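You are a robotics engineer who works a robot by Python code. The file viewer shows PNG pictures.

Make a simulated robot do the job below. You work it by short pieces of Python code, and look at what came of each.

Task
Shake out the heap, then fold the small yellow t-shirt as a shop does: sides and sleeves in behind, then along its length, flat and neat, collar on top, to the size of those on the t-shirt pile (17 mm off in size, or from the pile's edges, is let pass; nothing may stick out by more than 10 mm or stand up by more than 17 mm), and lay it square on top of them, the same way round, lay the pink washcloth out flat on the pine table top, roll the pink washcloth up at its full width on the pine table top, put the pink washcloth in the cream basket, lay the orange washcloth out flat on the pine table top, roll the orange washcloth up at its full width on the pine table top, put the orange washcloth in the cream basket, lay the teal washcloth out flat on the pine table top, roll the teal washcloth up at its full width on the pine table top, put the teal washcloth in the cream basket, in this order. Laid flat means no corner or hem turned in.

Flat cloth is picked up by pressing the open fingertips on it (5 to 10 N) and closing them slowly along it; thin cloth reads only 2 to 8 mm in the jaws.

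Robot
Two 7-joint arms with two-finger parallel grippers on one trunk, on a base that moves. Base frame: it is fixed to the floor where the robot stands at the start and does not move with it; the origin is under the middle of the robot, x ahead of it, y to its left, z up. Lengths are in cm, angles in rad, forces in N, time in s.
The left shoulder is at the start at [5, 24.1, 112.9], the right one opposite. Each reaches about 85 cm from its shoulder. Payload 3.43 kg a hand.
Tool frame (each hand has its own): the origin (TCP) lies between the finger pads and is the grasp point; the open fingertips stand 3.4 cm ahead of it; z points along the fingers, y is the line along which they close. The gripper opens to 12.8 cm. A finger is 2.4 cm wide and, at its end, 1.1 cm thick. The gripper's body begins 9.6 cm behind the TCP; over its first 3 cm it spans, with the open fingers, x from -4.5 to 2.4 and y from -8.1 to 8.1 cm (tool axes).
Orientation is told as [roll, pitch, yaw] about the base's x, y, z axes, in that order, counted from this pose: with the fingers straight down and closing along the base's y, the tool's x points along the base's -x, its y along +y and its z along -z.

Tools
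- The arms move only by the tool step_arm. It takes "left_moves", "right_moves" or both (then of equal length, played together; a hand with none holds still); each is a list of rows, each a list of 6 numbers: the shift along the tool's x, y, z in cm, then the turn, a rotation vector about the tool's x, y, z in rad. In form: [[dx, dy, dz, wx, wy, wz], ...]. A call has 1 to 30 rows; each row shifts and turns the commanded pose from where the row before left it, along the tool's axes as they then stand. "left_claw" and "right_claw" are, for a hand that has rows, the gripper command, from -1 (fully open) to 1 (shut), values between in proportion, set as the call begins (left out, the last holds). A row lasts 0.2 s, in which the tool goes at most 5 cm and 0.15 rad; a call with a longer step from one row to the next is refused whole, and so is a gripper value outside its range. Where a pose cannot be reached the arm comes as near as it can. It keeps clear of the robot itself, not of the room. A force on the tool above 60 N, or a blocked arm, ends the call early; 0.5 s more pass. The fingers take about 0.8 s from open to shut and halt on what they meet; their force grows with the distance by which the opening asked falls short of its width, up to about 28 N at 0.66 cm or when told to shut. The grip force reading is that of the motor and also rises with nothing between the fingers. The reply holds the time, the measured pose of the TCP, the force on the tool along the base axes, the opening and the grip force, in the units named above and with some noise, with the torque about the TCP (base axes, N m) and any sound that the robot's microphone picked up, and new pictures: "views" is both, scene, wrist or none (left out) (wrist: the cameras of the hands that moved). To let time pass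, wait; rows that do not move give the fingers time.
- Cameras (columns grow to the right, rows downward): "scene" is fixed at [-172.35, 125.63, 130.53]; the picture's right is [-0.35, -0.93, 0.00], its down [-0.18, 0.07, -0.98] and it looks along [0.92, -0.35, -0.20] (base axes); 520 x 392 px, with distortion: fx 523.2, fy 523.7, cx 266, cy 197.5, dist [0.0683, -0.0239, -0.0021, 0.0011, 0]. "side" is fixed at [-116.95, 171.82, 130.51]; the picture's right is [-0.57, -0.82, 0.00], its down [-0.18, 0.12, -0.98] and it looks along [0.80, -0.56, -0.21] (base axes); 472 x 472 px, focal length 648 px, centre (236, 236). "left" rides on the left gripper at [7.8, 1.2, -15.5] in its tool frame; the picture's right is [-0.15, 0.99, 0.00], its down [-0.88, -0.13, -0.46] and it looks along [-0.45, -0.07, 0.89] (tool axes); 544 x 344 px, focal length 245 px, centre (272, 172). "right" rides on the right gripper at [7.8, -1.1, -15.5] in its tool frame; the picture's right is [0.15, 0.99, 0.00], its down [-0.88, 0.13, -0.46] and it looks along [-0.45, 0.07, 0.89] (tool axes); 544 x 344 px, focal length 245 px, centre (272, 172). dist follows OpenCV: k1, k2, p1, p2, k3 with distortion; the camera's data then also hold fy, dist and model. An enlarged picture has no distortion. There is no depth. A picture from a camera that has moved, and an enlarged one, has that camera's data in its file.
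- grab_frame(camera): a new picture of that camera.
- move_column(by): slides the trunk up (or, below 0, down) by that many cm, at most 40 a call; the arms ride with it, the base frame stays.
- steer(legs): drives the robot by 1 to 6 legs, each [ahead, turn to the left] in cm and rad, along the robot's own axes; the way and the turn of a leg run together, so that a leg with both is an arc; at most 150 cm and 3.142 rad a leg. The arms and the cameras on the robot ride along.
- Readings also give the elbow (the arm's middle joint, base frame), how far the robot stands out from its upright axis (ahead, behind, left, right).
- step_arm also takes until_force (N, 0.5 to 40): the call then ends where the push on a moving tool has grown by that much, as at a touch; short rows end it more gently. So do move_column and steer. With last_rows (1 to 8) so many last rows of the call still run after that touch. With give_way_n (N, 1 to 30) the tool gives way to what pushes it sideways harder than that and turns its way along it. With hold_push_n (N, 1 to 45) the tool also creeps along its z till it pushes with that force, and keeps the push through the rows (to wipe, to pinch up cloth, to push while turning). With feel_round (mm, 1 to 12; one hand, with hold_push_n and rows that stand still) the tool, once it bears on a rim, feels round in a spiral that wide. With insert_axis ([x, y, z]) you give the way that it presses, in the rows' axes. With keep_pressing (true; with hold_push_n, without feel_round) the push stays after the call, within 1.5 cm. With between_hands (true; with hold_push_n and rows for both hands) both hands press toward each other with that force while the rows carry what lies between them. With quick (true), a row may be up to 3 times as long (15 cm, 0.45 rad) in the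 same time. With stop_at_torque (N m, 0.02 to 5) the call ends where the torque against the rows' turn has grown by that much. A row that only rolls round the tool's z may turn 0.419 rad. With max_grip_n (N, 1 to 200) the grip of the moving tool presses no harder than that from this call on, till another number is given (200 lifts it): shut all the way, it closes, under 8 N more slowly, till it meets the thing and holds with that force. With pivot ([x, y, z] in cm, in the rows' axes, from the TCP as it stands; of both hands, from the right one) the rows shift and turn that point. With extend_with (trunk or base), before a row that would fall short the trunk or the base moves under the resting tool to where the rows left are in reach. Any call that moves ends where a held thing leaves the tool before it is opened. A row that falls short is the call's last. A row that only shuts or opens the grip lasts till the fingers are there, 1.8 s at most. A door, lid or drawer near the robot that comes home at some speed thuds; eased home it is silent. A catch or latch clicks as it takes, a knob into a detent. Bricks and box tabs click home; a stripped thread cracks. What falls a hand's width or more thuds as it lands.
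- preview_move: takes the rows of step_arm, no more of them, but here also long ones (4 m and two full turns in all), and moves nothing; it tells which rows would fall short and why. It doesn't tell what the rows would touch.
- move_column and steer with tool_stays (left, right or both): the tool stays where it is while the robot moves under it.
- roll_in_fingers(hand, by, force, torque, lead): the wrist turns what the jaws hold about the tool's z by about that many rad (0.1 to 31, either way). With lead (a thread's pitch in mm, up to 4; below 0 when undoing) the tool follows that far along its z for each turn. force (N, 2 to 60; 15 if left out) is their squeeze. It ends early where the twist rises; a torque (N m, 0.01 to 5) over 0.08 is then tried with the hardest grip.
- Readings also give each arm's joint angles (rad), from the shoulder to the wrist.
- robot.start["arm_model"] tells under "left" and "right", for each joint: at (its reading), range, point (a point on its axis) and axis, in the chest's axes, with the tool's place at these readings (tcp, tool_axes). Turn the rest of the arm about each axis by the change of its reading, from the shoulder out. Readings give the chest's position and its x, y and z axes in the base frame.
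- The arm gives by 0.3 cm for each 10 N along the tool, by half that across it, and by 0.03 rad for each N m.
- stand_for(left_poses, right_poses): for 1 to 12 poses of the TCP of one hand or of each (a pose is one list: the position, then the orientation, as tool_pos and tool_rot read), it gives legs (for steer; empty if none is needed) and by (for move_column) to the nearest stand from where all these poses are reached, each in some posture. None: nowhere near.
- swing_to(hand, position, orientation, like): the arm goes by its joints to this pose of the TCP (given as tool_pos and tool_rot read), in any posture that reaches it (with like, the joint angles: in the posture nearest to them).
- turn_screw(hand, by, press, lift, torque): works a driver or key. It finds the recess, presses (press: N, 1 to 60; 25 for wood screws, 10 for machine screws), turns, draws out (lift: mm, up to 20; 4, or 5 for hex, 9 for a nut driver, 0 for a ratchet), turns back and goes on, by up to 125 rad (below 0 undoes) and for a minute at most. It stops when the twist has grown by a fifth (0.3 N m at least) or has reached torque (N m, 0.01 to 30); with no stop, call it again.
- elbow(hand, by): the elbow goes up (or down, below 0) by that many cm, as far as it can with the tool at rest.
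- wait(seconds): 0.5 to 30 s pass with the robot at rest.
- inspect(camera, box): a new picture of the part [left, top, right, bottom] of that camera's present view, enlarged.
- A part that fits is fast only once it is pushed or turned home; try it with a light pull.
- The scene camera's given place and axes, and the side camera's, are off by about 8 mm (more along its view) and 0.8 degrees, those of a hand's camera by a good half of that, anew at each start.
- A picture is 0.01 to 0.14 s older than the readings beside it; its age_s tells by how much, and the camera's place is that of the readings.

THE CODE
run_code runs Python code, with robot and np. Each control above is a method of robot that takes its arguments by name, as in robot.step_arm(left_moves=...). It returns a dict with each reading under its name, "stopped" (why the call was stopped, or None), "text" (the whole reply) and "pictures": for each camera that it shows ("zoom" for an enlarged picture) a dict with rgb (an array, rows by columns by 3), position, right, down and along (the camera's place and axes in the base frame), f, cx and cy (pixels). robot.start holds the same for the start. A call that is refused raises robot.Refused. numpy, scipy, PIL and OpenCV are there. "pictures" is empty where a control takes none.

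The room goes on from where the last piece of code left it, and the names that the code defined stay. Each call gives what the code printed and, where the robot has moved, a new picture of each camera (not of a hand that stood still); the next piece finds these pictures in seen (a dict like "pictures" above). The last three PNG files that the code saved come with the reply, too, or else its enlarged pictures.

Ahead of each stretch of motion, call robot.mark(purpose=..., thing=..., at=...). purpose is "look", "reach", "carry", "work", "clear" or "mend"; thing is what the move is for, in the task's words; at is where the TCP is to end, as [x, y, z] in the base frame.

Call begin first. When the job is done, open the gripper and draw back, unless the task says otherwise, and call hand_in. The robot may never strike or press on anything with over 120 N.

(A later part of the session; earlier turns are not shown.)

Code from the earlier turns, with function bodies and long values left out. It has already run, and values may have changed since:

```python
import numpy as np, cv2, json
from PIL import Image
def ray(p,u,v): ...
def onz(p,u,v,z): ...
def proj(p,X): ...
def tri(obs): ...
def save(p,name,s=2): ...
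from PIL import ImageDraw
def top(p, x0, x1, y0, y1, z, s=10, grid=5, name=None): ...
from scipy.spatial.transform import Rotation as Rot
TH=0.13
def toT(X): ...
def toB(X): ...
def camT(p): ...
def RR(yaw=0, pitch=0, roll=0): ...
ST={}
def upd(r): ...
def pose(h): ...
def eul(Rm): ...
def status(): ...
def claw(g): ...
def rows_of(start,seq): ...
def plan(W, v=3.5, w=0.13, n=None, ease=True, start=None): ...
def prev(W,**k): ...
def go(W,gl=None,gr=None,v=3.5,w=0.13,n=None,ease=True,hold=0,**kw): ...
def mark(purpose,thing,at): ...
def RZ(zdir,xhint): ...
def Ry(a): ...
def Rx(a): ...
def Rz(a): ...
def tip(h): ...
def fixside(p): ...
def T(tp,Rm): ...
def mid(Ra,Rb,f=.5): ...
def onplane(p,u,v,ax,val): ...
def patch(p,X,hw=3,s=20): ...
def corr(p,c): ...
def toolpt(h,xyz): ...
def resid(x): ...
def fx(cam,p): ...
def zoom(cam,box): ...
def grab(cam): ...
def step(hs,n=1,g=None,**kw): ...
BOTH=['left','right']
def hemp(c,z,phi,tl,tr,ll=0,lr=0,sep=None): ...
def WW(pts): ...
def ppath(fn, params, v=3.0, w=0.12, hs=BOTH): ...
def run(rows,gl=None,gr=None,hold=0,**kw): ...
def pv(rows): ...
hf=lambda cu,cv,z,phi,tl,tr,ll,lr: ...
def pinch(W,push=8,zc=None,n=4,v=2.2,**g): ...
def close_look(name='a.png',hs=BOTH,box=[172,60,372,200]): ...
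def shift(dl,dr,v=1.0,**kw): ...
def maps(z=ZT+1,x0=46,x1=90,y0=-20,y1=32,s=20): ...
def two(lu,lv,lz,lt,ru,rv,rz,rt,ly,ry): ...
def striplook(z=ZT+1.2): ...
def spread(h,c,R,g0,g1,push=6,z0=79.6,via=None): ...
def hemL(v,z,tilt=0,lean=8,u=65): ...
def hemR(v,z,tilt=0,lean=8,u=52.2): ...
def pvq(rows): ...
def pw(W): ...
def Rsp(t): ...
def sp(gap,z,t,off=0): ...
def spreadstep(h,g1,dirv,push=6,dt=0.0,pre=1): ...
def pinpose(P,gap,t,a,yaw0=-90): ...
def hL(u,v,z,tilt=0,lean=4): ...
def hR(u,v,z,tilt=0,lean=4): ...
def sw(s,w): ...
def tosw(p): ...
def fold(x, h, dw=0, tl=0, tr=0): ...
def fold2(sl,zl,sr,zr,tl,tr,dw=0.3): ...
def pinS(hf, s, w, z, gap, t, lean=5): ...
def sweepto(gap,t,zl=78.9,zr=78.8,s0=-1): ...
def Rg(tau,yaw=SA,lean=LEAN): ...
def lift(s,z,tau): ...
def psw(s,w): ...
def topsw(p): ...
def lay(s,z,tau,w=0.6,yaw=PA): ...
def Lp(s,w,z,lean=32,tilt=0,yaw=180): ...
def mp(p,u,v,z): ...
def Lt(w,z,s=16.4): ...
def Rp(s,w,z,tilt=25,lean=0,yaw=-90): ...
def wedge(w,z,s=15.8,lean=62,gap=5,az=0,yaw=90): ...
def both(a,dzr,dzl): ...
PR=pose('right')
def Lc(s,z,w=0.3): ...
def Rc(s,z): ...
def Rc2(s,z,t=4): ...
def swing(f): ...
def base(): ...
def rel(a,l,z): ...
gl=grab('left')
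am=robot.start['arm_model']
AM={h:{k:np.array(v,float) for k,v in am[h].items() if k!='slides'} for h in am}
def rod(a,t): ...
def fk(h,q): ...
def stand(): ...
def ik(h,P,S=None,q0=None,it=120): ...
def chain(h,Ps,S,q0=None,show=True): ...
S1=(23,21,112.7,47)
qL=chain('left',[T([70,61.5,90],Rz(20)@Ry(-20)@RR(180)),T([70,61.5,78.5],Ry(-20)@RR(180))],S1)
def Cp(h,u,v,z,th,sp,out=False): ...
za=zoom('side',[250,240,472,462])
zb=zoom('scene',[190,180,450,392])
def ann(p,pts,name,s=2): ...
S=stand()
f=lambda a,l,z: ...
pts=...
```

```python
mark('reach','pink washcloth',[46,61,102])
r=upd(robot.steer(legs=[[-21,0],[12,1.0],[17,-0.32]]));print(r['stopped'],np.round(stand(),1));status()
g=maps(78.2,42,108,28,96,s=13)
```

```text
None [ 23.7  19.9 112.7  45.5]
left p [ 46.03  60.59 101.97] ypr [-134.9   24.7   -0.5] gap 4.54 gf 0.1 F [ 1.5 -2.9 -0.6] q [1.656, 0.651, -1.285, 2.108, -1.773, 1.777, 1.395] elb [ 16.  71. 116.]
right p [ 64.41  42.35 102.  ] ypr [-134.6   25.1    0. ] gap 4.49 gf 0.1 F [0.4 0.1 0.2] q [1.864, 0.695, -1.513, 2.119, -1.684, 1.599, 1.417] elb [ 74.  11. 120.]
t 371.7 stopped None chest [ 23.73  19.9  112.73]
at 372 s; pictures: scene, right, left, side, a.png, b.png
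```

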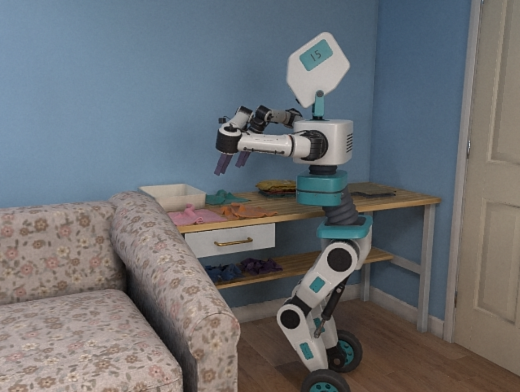

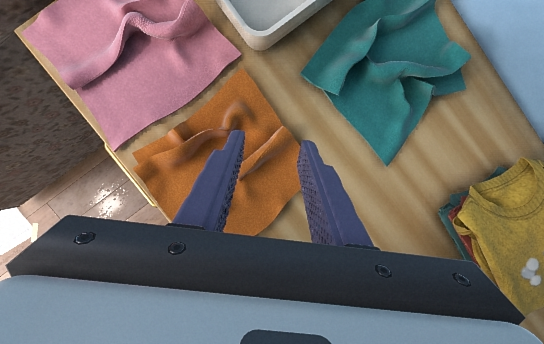

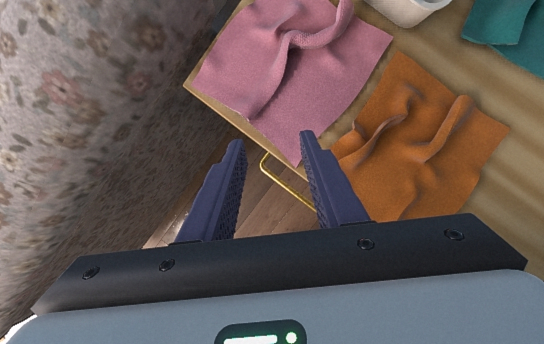

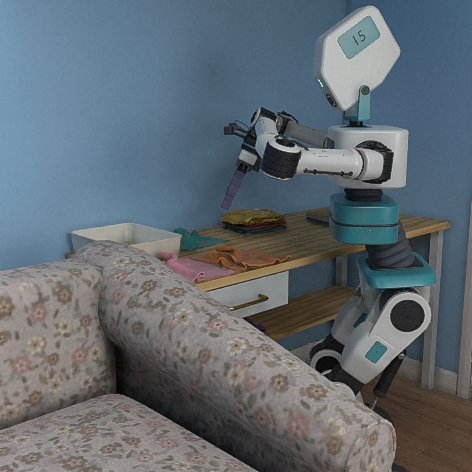

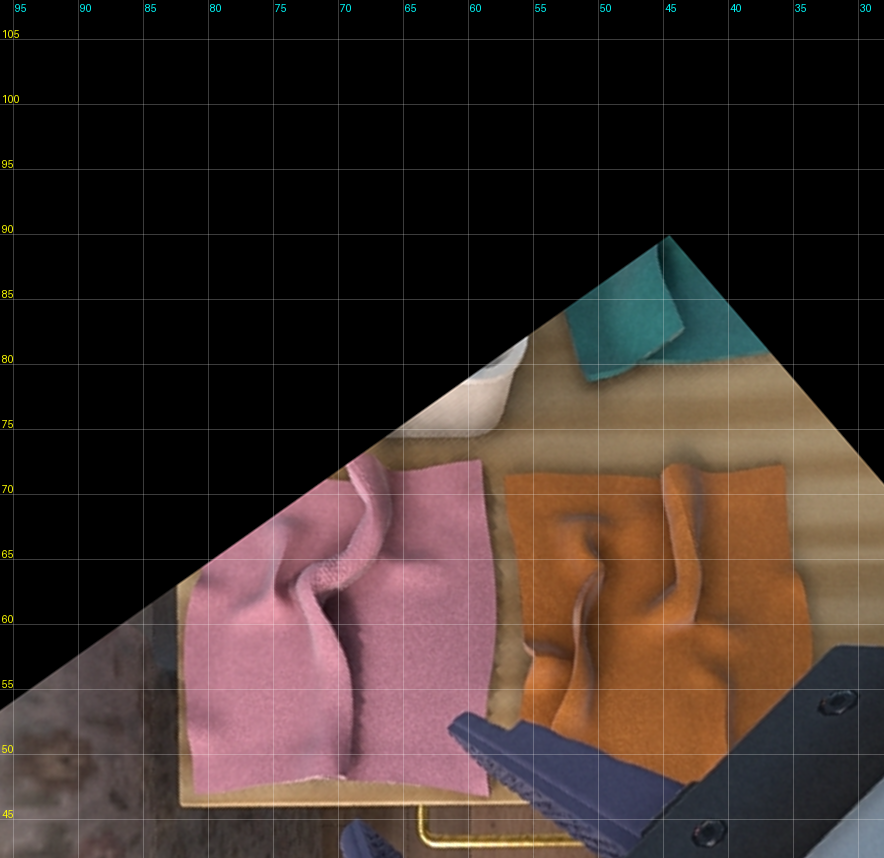

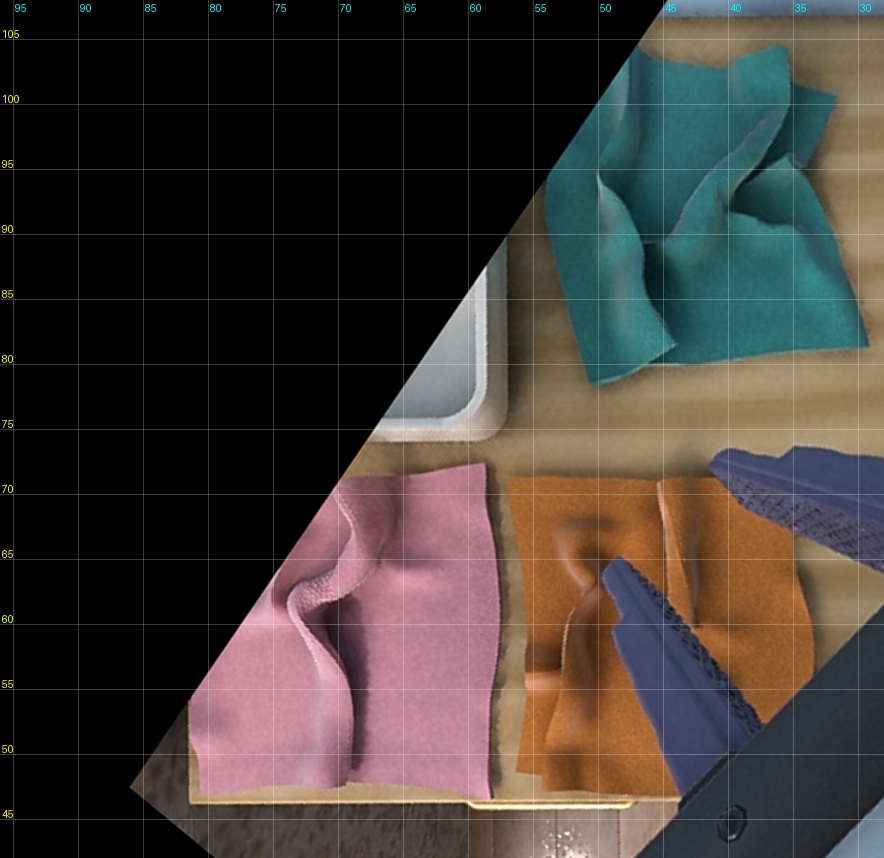

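```python
RL=Ry(-22)@RR(180);RRt=Ry(-12)@RR(0)
W={'left':[T([49,62,92],Ry(-22)@RR(200)),T([50,61.5,84],RL),T([50.3,61.4,80.5],RL)],
   'right':[T([69,52,94],Ry(-14)@RR(-65)),T([69,61,86],RRt),T([69.3,61.8,80.3],RRt)]}
rows=plan(W,v=3.5,w=0.14);print(len(rows['left']),pvq(rows))
chain('left',W['left'],None);chain('right',W['right'],None)
if pvq(rows)=='OK':
    mark('reach','pink washcloth',[60,61.6,82])
    run(rows,gl=4,gr=4,max_grip_n=200);status()
    g=maps(78.3,42,80,48,86,s=22)
```

```text
21 OK
l OK  [ 1.34  0.77 -1.15  2.   -1.76  1.52  0.72] elb [ 12.  71. 108.] wrist(chest) [41. 19.  4.]
l OK  [ 1.21  0.76 -1.27  1.98 -1.92  1.36  0.37] elb [ 11.  70. 105.] wrist(chest) [41. 18. -4.]
l OK  [ 1.16  0.75 -1.31  1.95 -1.99  1.3   0.37] elb [ 11.  70. 104.] wrist(chest) [41. 17. -7.]
r OK  [ 1.79  0.28 -1.66  1.39 -1.59  1.66 -0.13] elb [ 70.  23. 119.] wrist(chest) [50. -5.  7.]
r OK  [ 1.62 -0.05 -1.71  0.81 -1.65  1.52 -1.49] elb [ 64.  31. 114.] wrist(chest) [57.  1. -0.]
r OK  [ 1.52 -0.11 -1.75  0.69 -1.68  1.43 -1.53] elb [ 62.  32. 111.] wrist(chest) [58.  1. -6.]
left p [49.05 61.42 83.67] ypr [179.9  22.1   0.3] gap 4.03 gf 0.0 F [ 0.5 -1.2 -2. ] q [1.255, 0.778, -1.429, 1.957, -1.95, 1.218, 0.396] elb [ 12.  71. 106.]
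right p [68.64 61.82 83.59] ypr [ -0.2 -12.1  -0.2] gap 3.99 gf 0.0 F [1.4 1.  0.4] q [1.513, -0.126, -1.737, 0.66, -1.693, 1.436, -1.536] elb [ 62.  32. 111.]
t 376.7 stopped None chest [ 23.76  19.95 112.8 ]
at 377 s; pictures: scene, right, left, side, a.png, b.png
```

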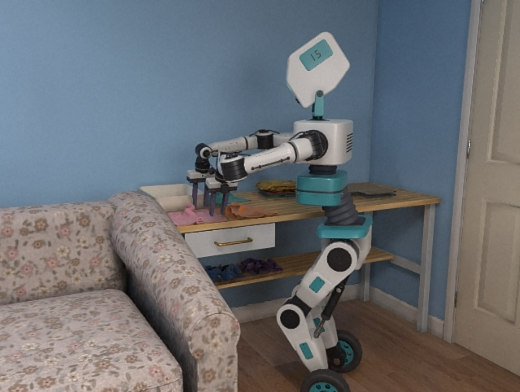

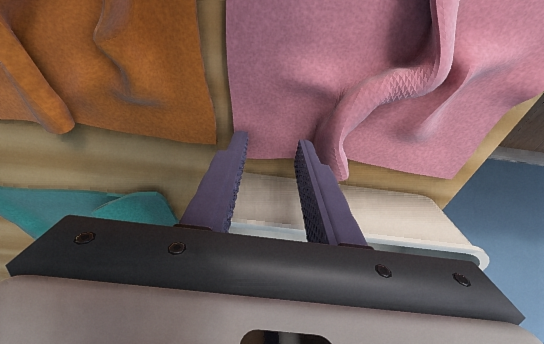

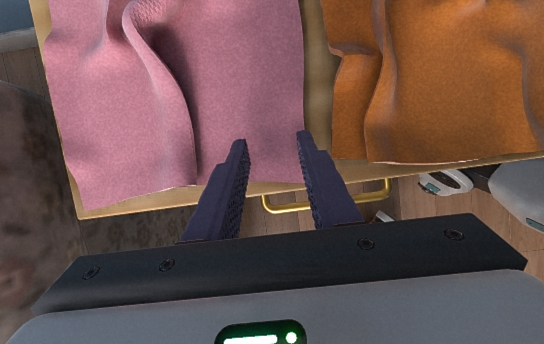

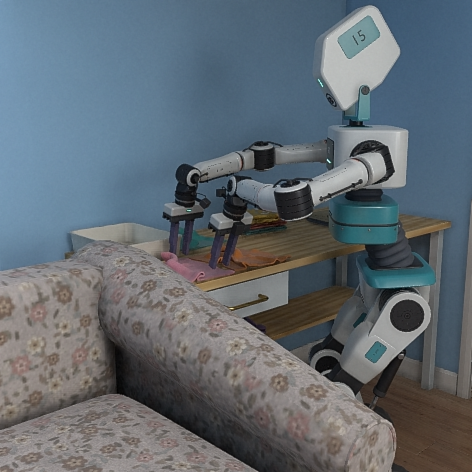

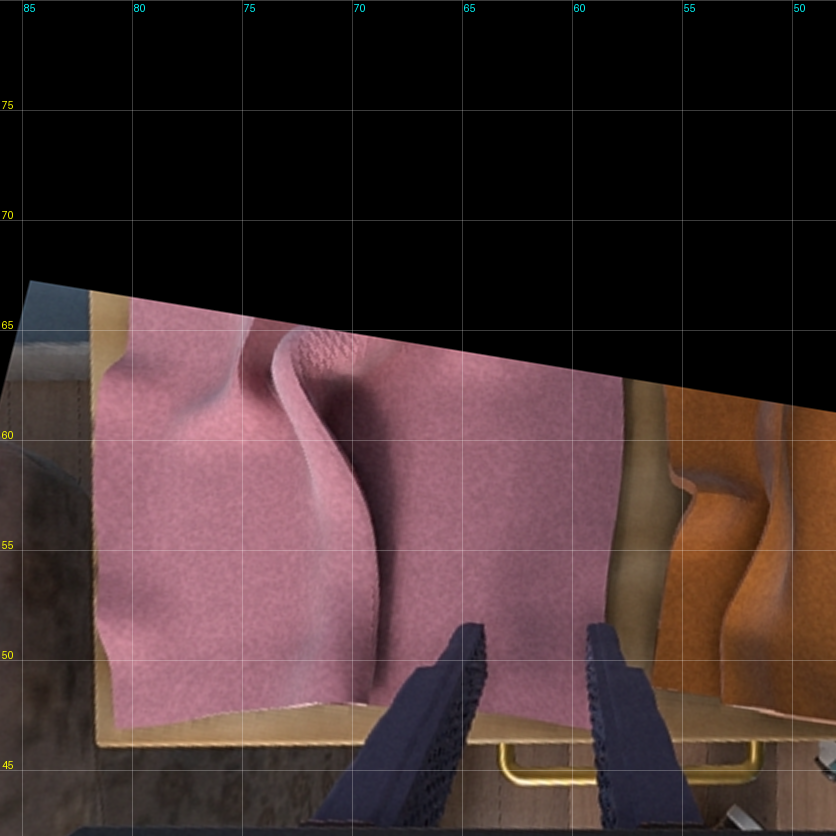

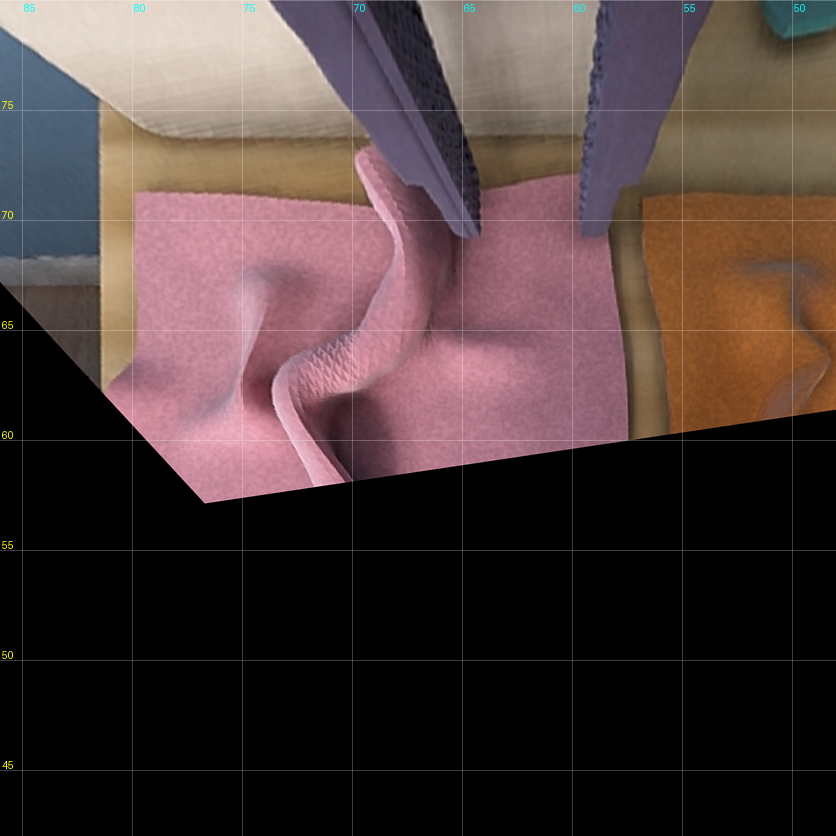

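```python
pinch({'left':[T([50.3,61.4,78.8],RL)],'right':[T([69.1,61.6,78.55],RRt)]},push=7,v=1.2)
step(BOTH,1);status()
close_look('a.png');save(zoom('side',[130,235,230,300]),'b.png')
```

```text
["left joints allow a turn about the tool's z of: [3.491, -3.316]", "right joints allow a turn about the tool's z of: [4.538, -1.396]"]
pressed {'left': (array([50.35, 61.34, 78.8 ]), 4.9), 'right': (array([69.1 , 61.61, 78.45]), 7.1)}
closed {'left': (array([50.51, 61.32, 78.77]), 7.7, 0.44), 'right': (array([69.16, 61.59, 78.46]), 7.3, 0.42)}
left p [49.23 61.31 81.92] ypr [179.7  22.1  -0.4] gap 0.44 gf 27.8 F [ 1.4 -3.2  6.9] q [1.223, 0.763, -1.449, 1.941, -2.0, 1.196, 0.405] elb [ 12.  70. 105.]
right p [68.44 61.58 81.78] ypr [  0.2 -12.2   0.1] gap 0.42 gf 28.7 F [ 1.5 -1.2  7.2] q [1.484, -0.117, -1.751, 0.677, -1.709, 1.403, -1.524] elb [ 62.  32. 110.]
t 381.6 stopped None chest [ 23.69  19.86 112.8 ]
at 382 s; pictures: scene, right, left, side, a.png, b.png
```

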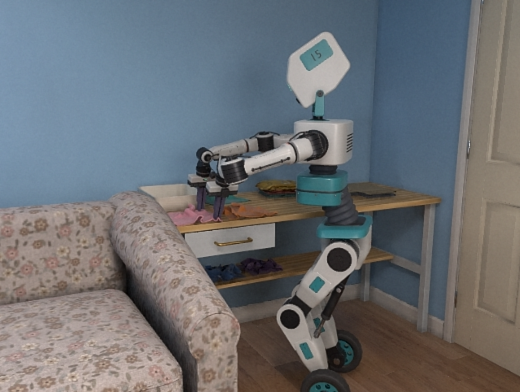

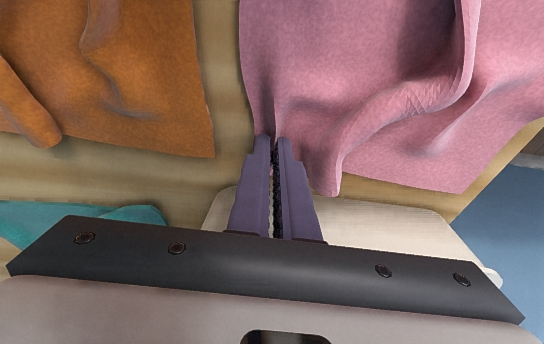

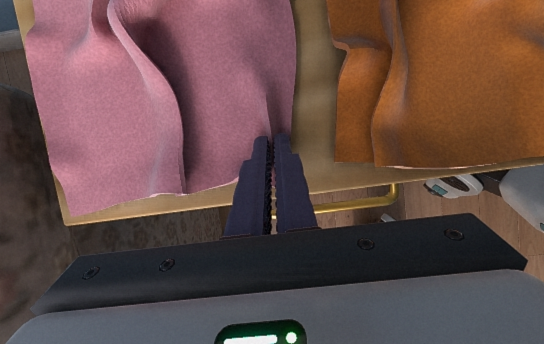

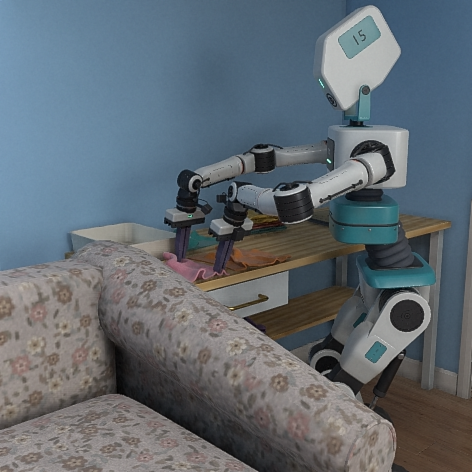

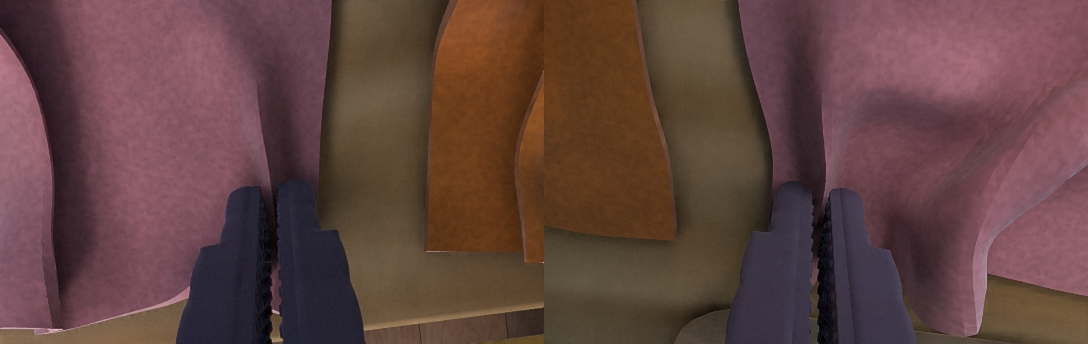

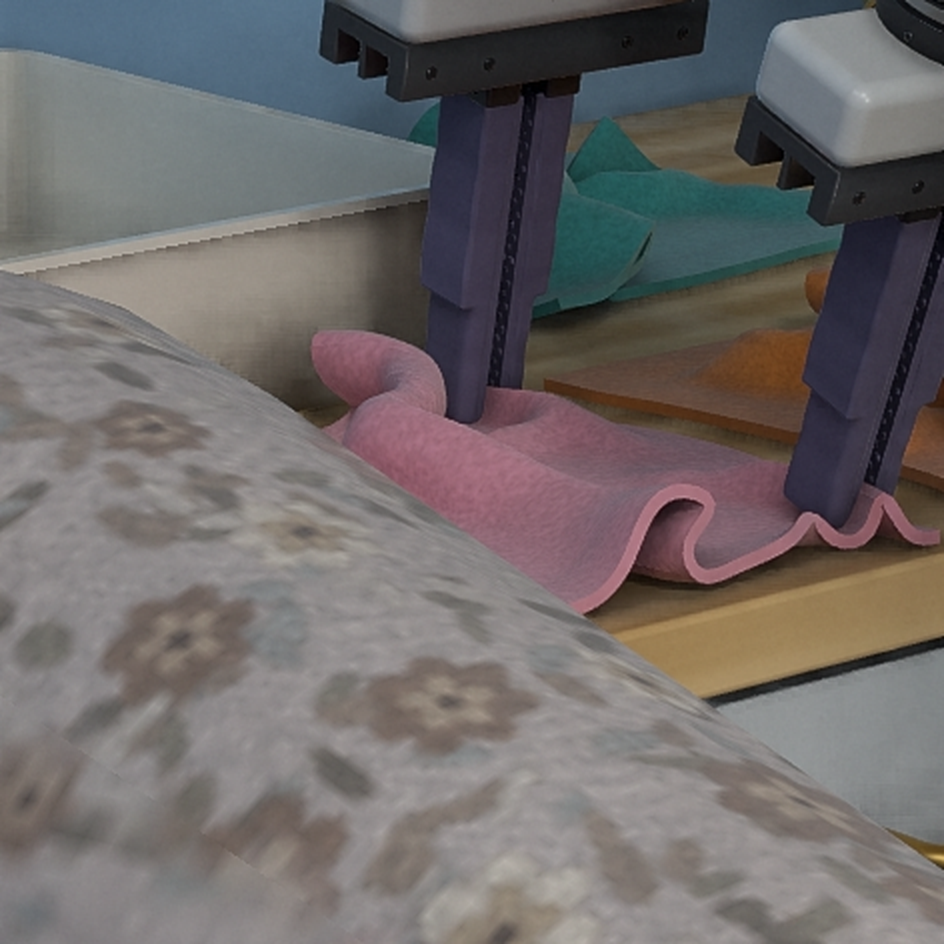

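```python
def pair_init():
    global PC,PO,PR
    PC=(tip('left')+tip('right'))/2;PO={h:tip(h)-PC for h in BOTH};PR={h:pose(h)[1] for h in BOTH}
pair_init();PO0,PR0=dict(PO),dict(PR)
def pairf(u,v,z,psi,tilt,k=1.0):
    return {h:T(np.array([u,v,z])+Rz(psi)@PO[h]*k,Rz(psi)@Rx(tilt)@PR[h]) for h in BOTH}
prm=[[*PC,0,0,1],[59.7,62.3,84,0,6,1.01],[59.4,64,94,-3,20,1.02],[59,63,105,-18,33,1.02],[58.5,55.5,113,-44.5,40,1.02]]
rows=ppath(pairf,prm,v=3.0,w=0.12);print(len(rows['left']),pvq(rows))
if pvq(rows)=='OK':
    mark('carry','pink washcloth',[58,55,115])
    run(rows,hold=1,max_grip_n=200);status()
    save(zoom('side',[130,130,300,300]),'a.png');save(zoom('scene',[140,100,300,230]),'b.png')
```

```text
16 OK
left p [ 49.38  61.63 115.15] ypr [120.8  16.7 -42.4] gap 0.42 gf 27.6 F [ 0.9 -1.4 -2.9] q [1.768, 0.829, -1.103, 2.072, -1.674, 1.449, -0.422] elb [ 10.  71. 118.]
right p [ 63.52  47.94 114.99] ypr [-52.4  -9.6  40.6] gap 0.42 gf 28.1 F [ 0.8 -0.   0.2] q [2.18, 0.361, -1.56, 1.841, -1.677, 1.784, -0.101] elb [ 68.  17. 130.]
t 385.5 stopped None chest [ 23.75  19.95 112.73]
at 386 s; pictures: scene, right, left, side, a.png, b.png
```

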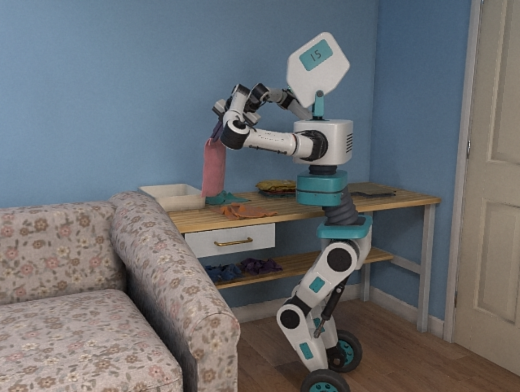

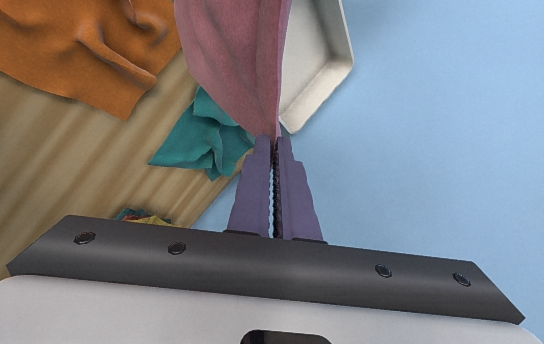

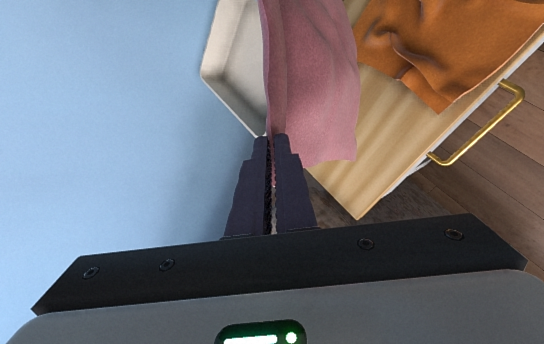

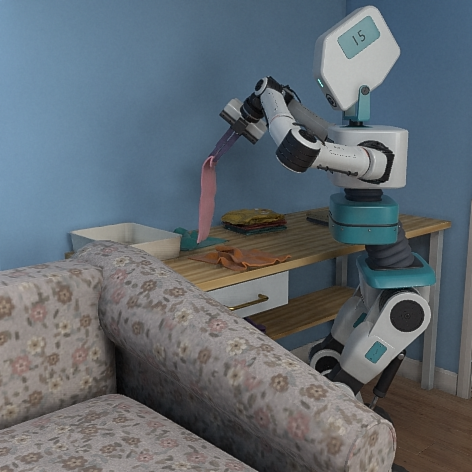

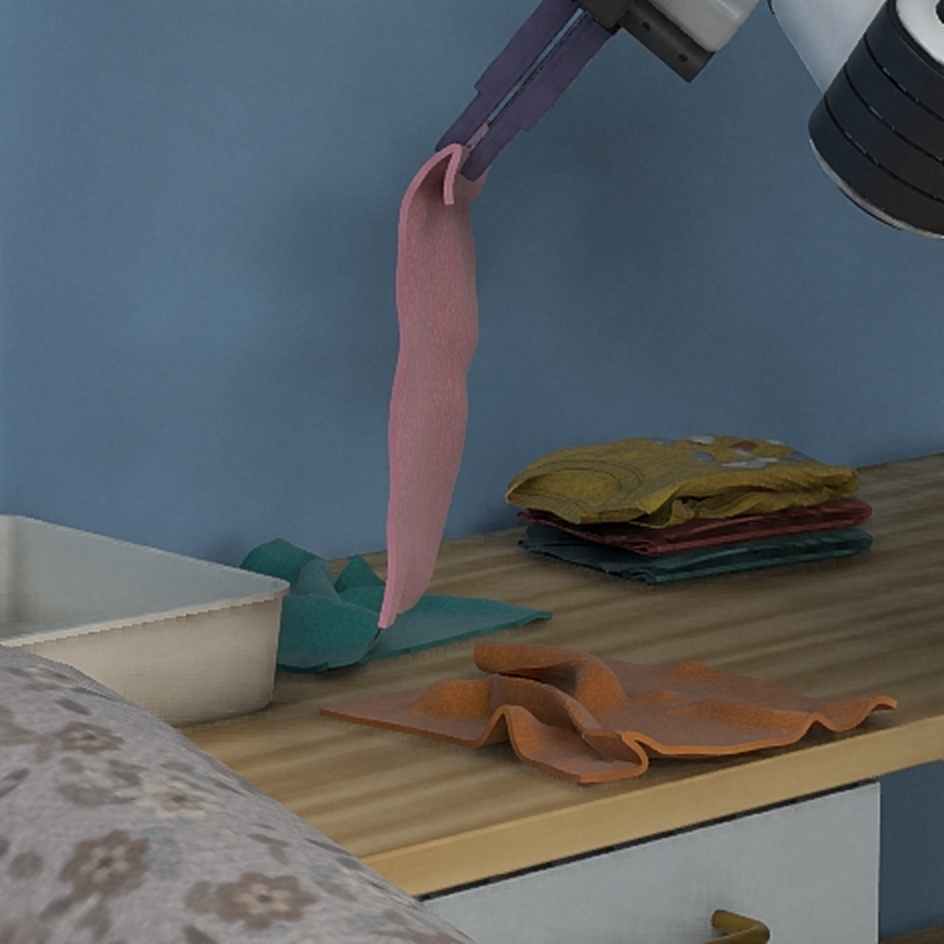

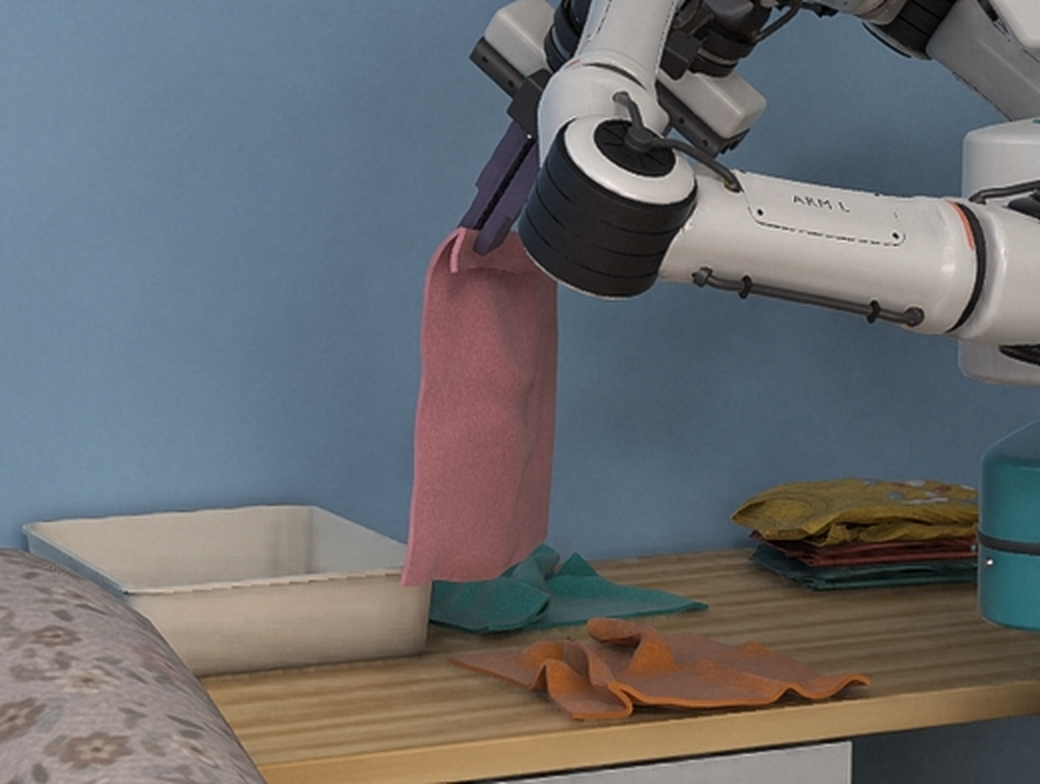

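```python
mark('carry','pink washcloth',[54,16.5,82])
r=upd(robot.steer(legs=[[-9.5,-0.79]]));print(r['stopped'],np.round(stand(),1));status()
c=(tip('left')+tip('right'))/2;d=tip('left')-tip('right');psi=np.degrees(np.arctan2(d[1],d[0]))-np.degrees(np.arctan2(*(PO['left']-PO['right'])[[1,0]]));psi=(psi+180)%360-180;print(c,psi)
VC=16.5
prm=[[*c,psi,40,1.02],[71.5,VC,108,-90,36,1.02],[74,VC,101.5,-90,32,1.02],[70,VC,94,-90,22,1.02],[62,VC,86.5,-90,8,1.02],[55.5,VC,82.3,-90,-3,1.015]]
rows=ppath(pairf,prm,v=2.6,w=0.12);print(len(rows['left']),pvq(rows))
if pvq(rows)=='OK' and not r['stopped']:
    run(rows,hold=1);status()
    save(zoom('side',[200,190,340,290]),'a.png');g={h:grab(h) for h in BOTH};top(g['left'],44,86,-4,38,78.1,s=20,name='b.png')
```

```text
None [ 15.2  16.3 112.7   0.1]
left p [ 62.78  27.85 115.18] ypr [ 76.   16.7 -42.4] gap 0.42 gf 28.1 F [ 0.3 -4.1 -2.6] q [1.768, 0.829, -1.101, 2.072, -1.672, 1.45, -0.422] elb [ 42.  62. 118.]
right p [ 63.27   8.15 114.98] ypr [-97.2  -9.6  40.6] gap 0.42 gf 27.5 F [ 0.8 -0.1 -0.1] q [2.178, 0.361, -1.562, 1.84, -1.679, 1.784, -0.101] elb [ 45. -17. 130.]
t 389.1 stopped None chest [ 15.24  16.34 112.73]
[ 65.12  17.02 112.61] -89.07054409308671
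18 OK
left p [55.56 27.18 85.6 ] ypr [90.9 21.9  2.9] gap 0.42 gf 27.2 F [ 0.5 -0.6  0.8] q [1.26, 0.822, -1.367, 1.965, -1.557, 1.306, -0.48] elb [ 42.  62. 106.]
right p [55.76  7.76 85.5 ] ypr [-89.2 -12.1  -2.9] gap 0.42 gf 27.4 F [1.4 0.3 1.1] q [1.628, 0.34, -1.768, 1.754, -1.536, 1.604, -0.168] elb [ 50. -16. 114.]
t 394.0 stopped None chest [ 15.22  16.32 112.69]
at 394 s; pictures: scene, right, left, side, a.png, b.png
```

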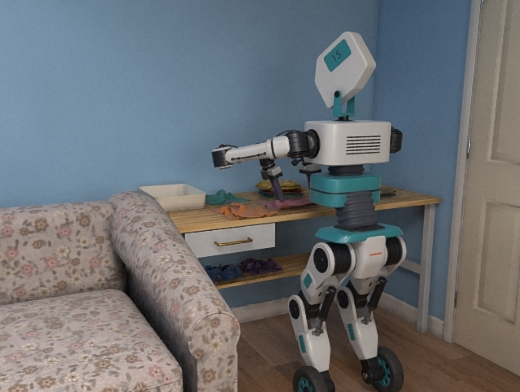

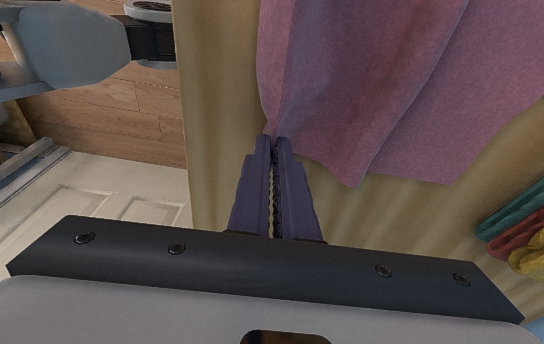

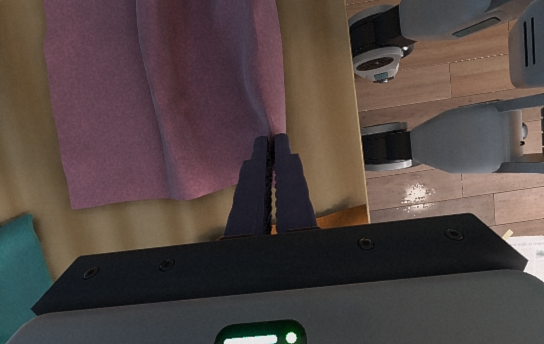

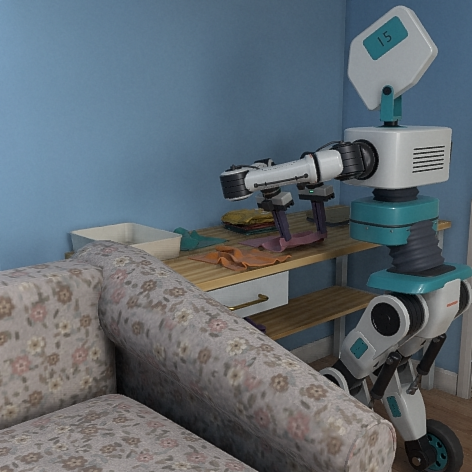

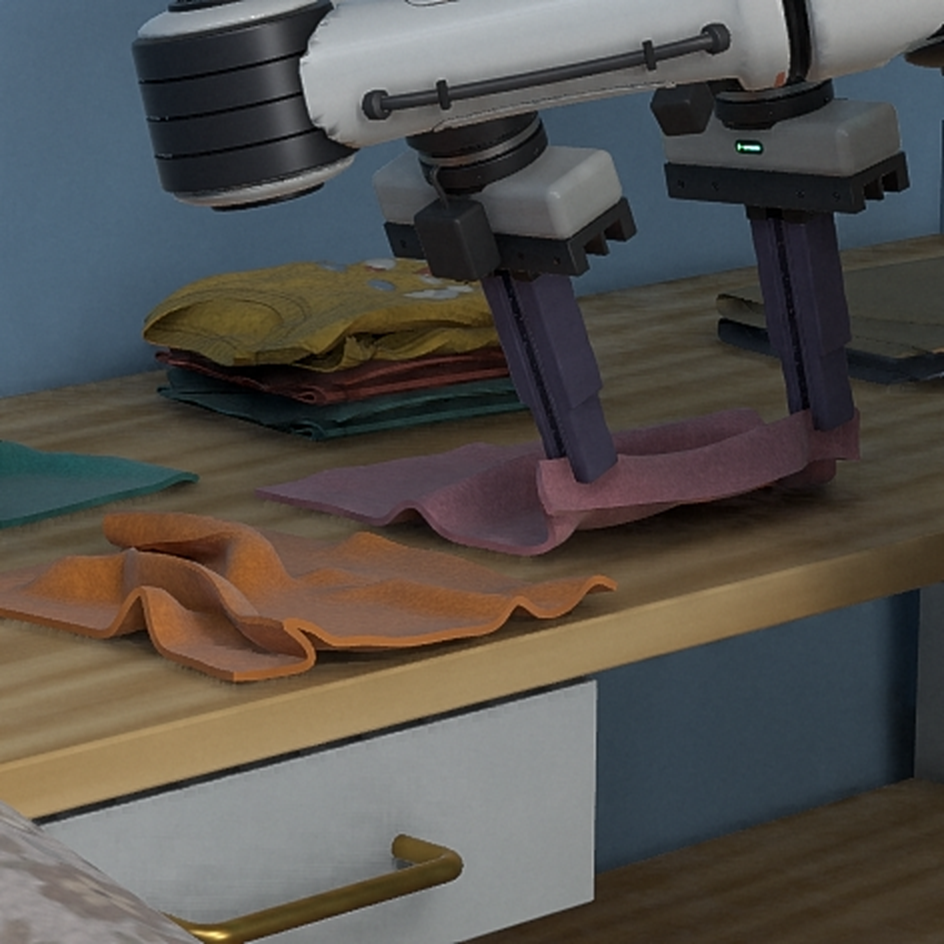

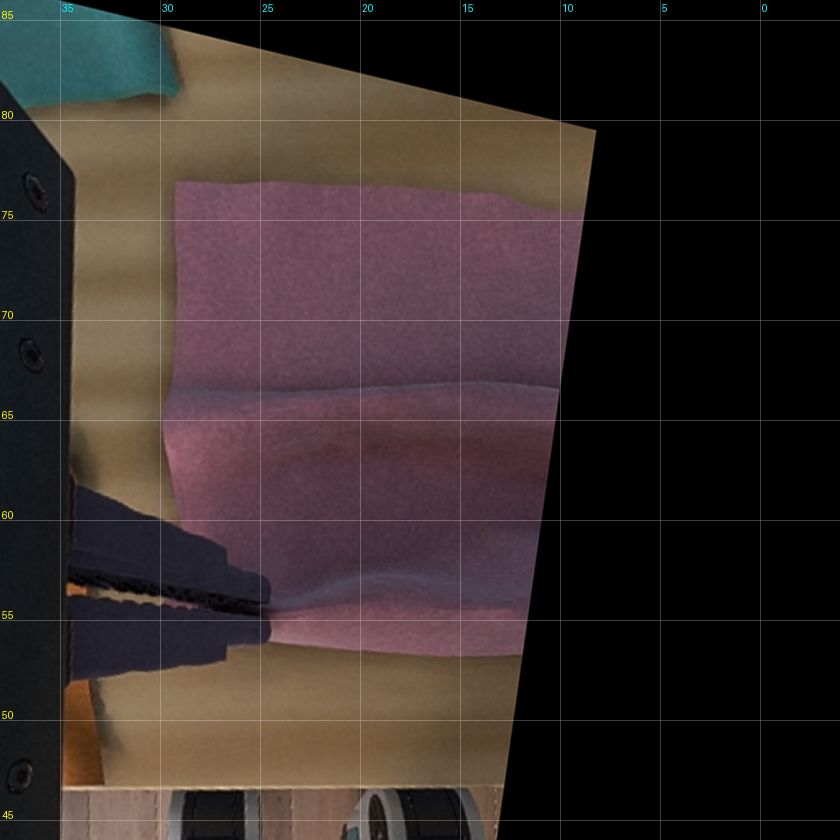

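```python
prm=[[55.5,VC,82.3,-90,-3,1.015],[53,VC,81.6,-90,-5,1.015],[51.2,VC,81.2,-90,-8,1.015]]
rows=ppath(pairf,prm,v=1.2,w=0.1);print(len(rows['left']),pvq(rows))
mark('work','pink washcloth',[51.5,16.5,84.5])
run(rows,hold=1)
def look(n=1,u0=44,u1=86,z=78.1):
    global g
    save(zoom('side',[215,215,345,275]),'a.png');g={h:grab(h) for h in BOTH}
    top(g['left'],u0,u1,VC-18,VC+18,z,s=16,name='b.png');A=np.array(Image.open('b.png'));top(g['right'],u0,u1,VC-18,VC+18,z,s=16,name='b.png');B=np.array(Image.open('b.png'))
    Image.fromarray(np.clip(np.hstack([A,B])*1.35,0,255).astype(np.uint8)).save('b.png')
look()
```

```text
6 OK
at 396 s; pictures: scene, right, left, side, a.png, b.png
```

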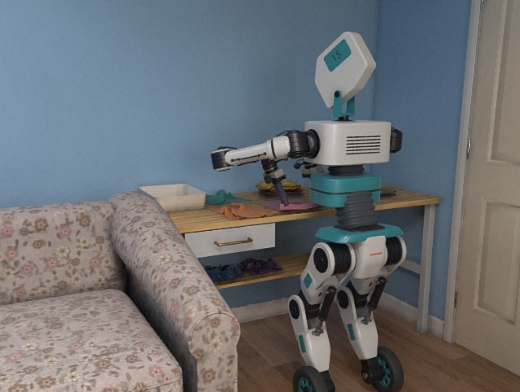

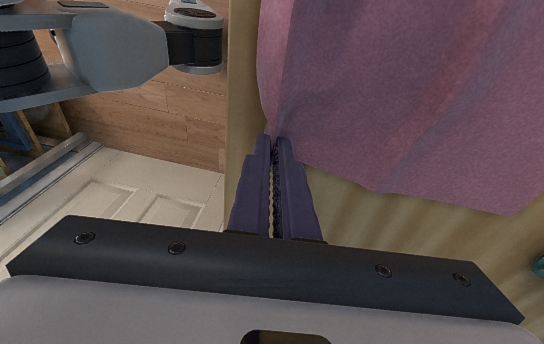

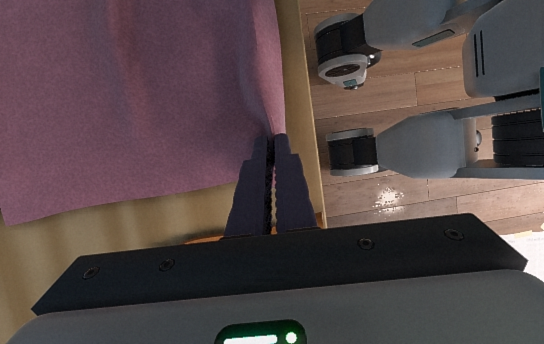

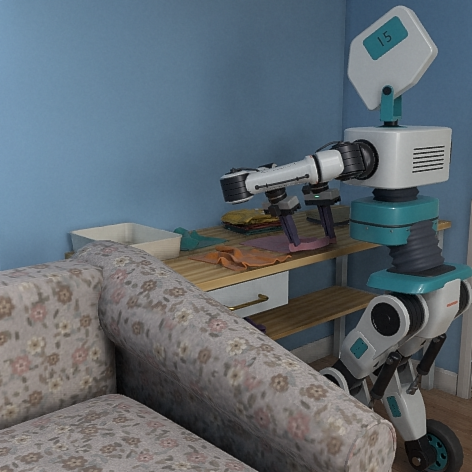

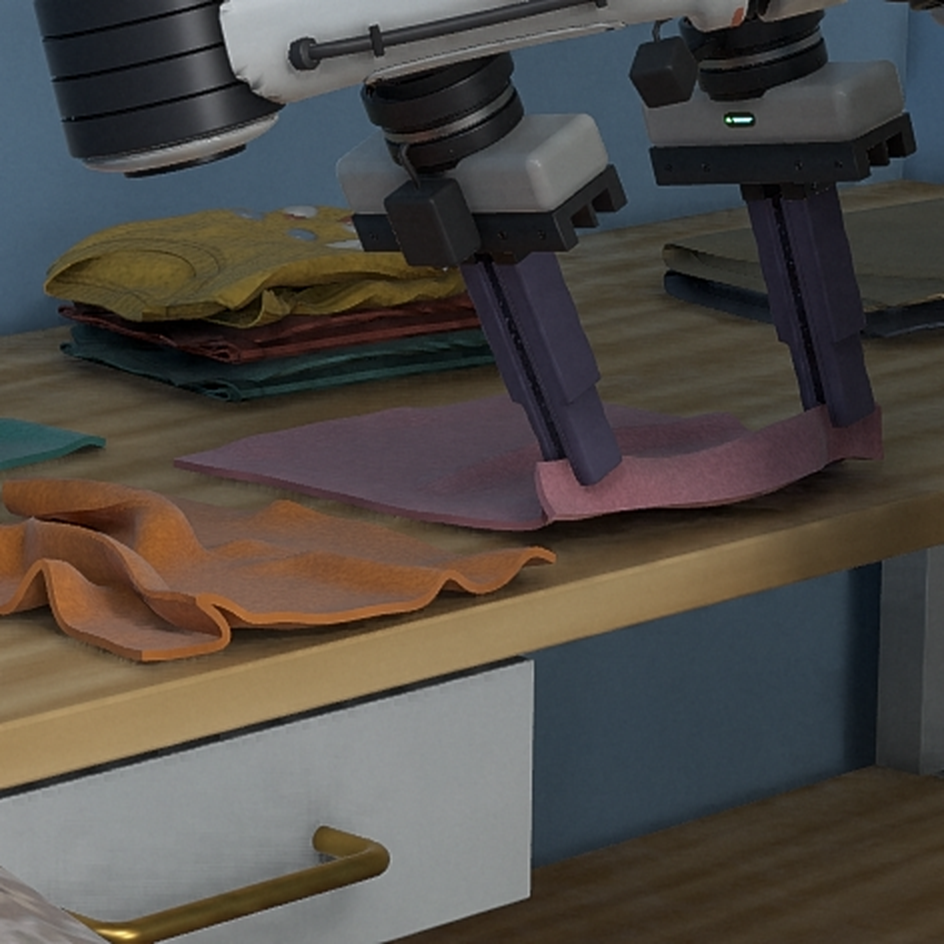

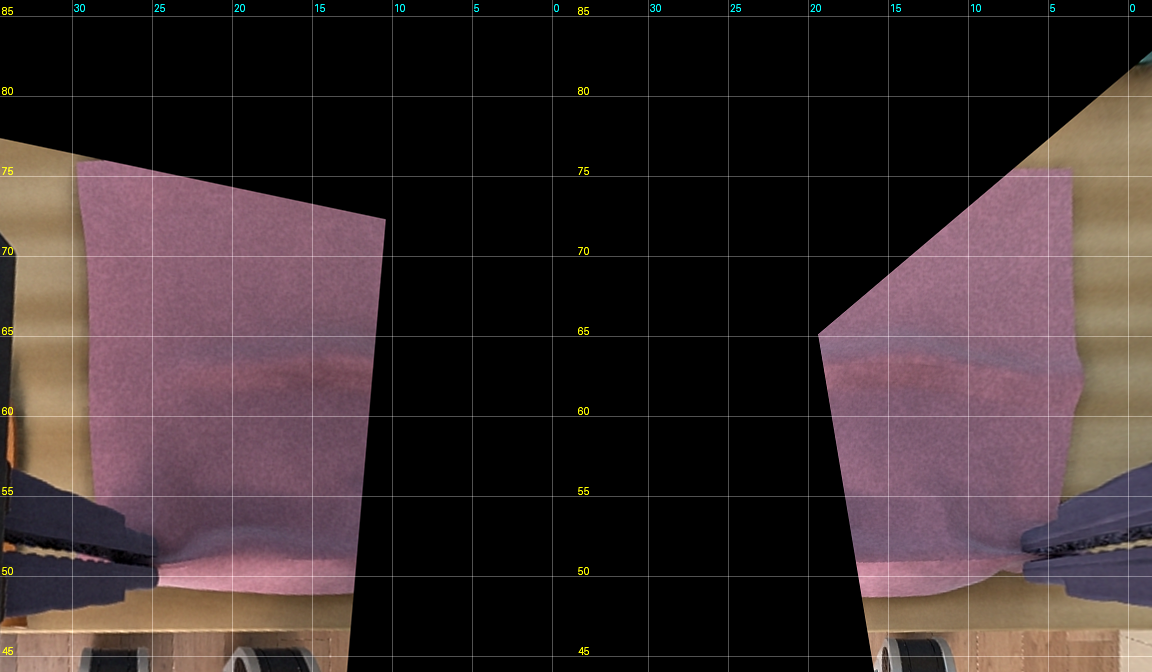

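```python
prm=[[51.2,VC,81.2,-90,-8,1.015],[50.4,VC,81.2,-92,-22,1.015],[50.9,VC,79.9,-92,-18,1.015],[51.4,VC,79.0,-91.5,-3,1.01]]
rows=ppath(pairf,prm,v=1.0,w=0.1);print(len(rows['left']),pvq(rows))
if pvq(rows)=='OK':
    run(rows,hold=1);print(tip('left'),tip('right'),ST['left_ft_force'],ST['right_ft_force']);look()
```

```text
8 OK
[51.53 25.9  79.24] [51.21  7.   78.81] [1.2, -2.3, 0.1] [-0.1, 0.5, 1.2]
at 398 s; pictures: scene, right, left, side, a.png, b.png
```

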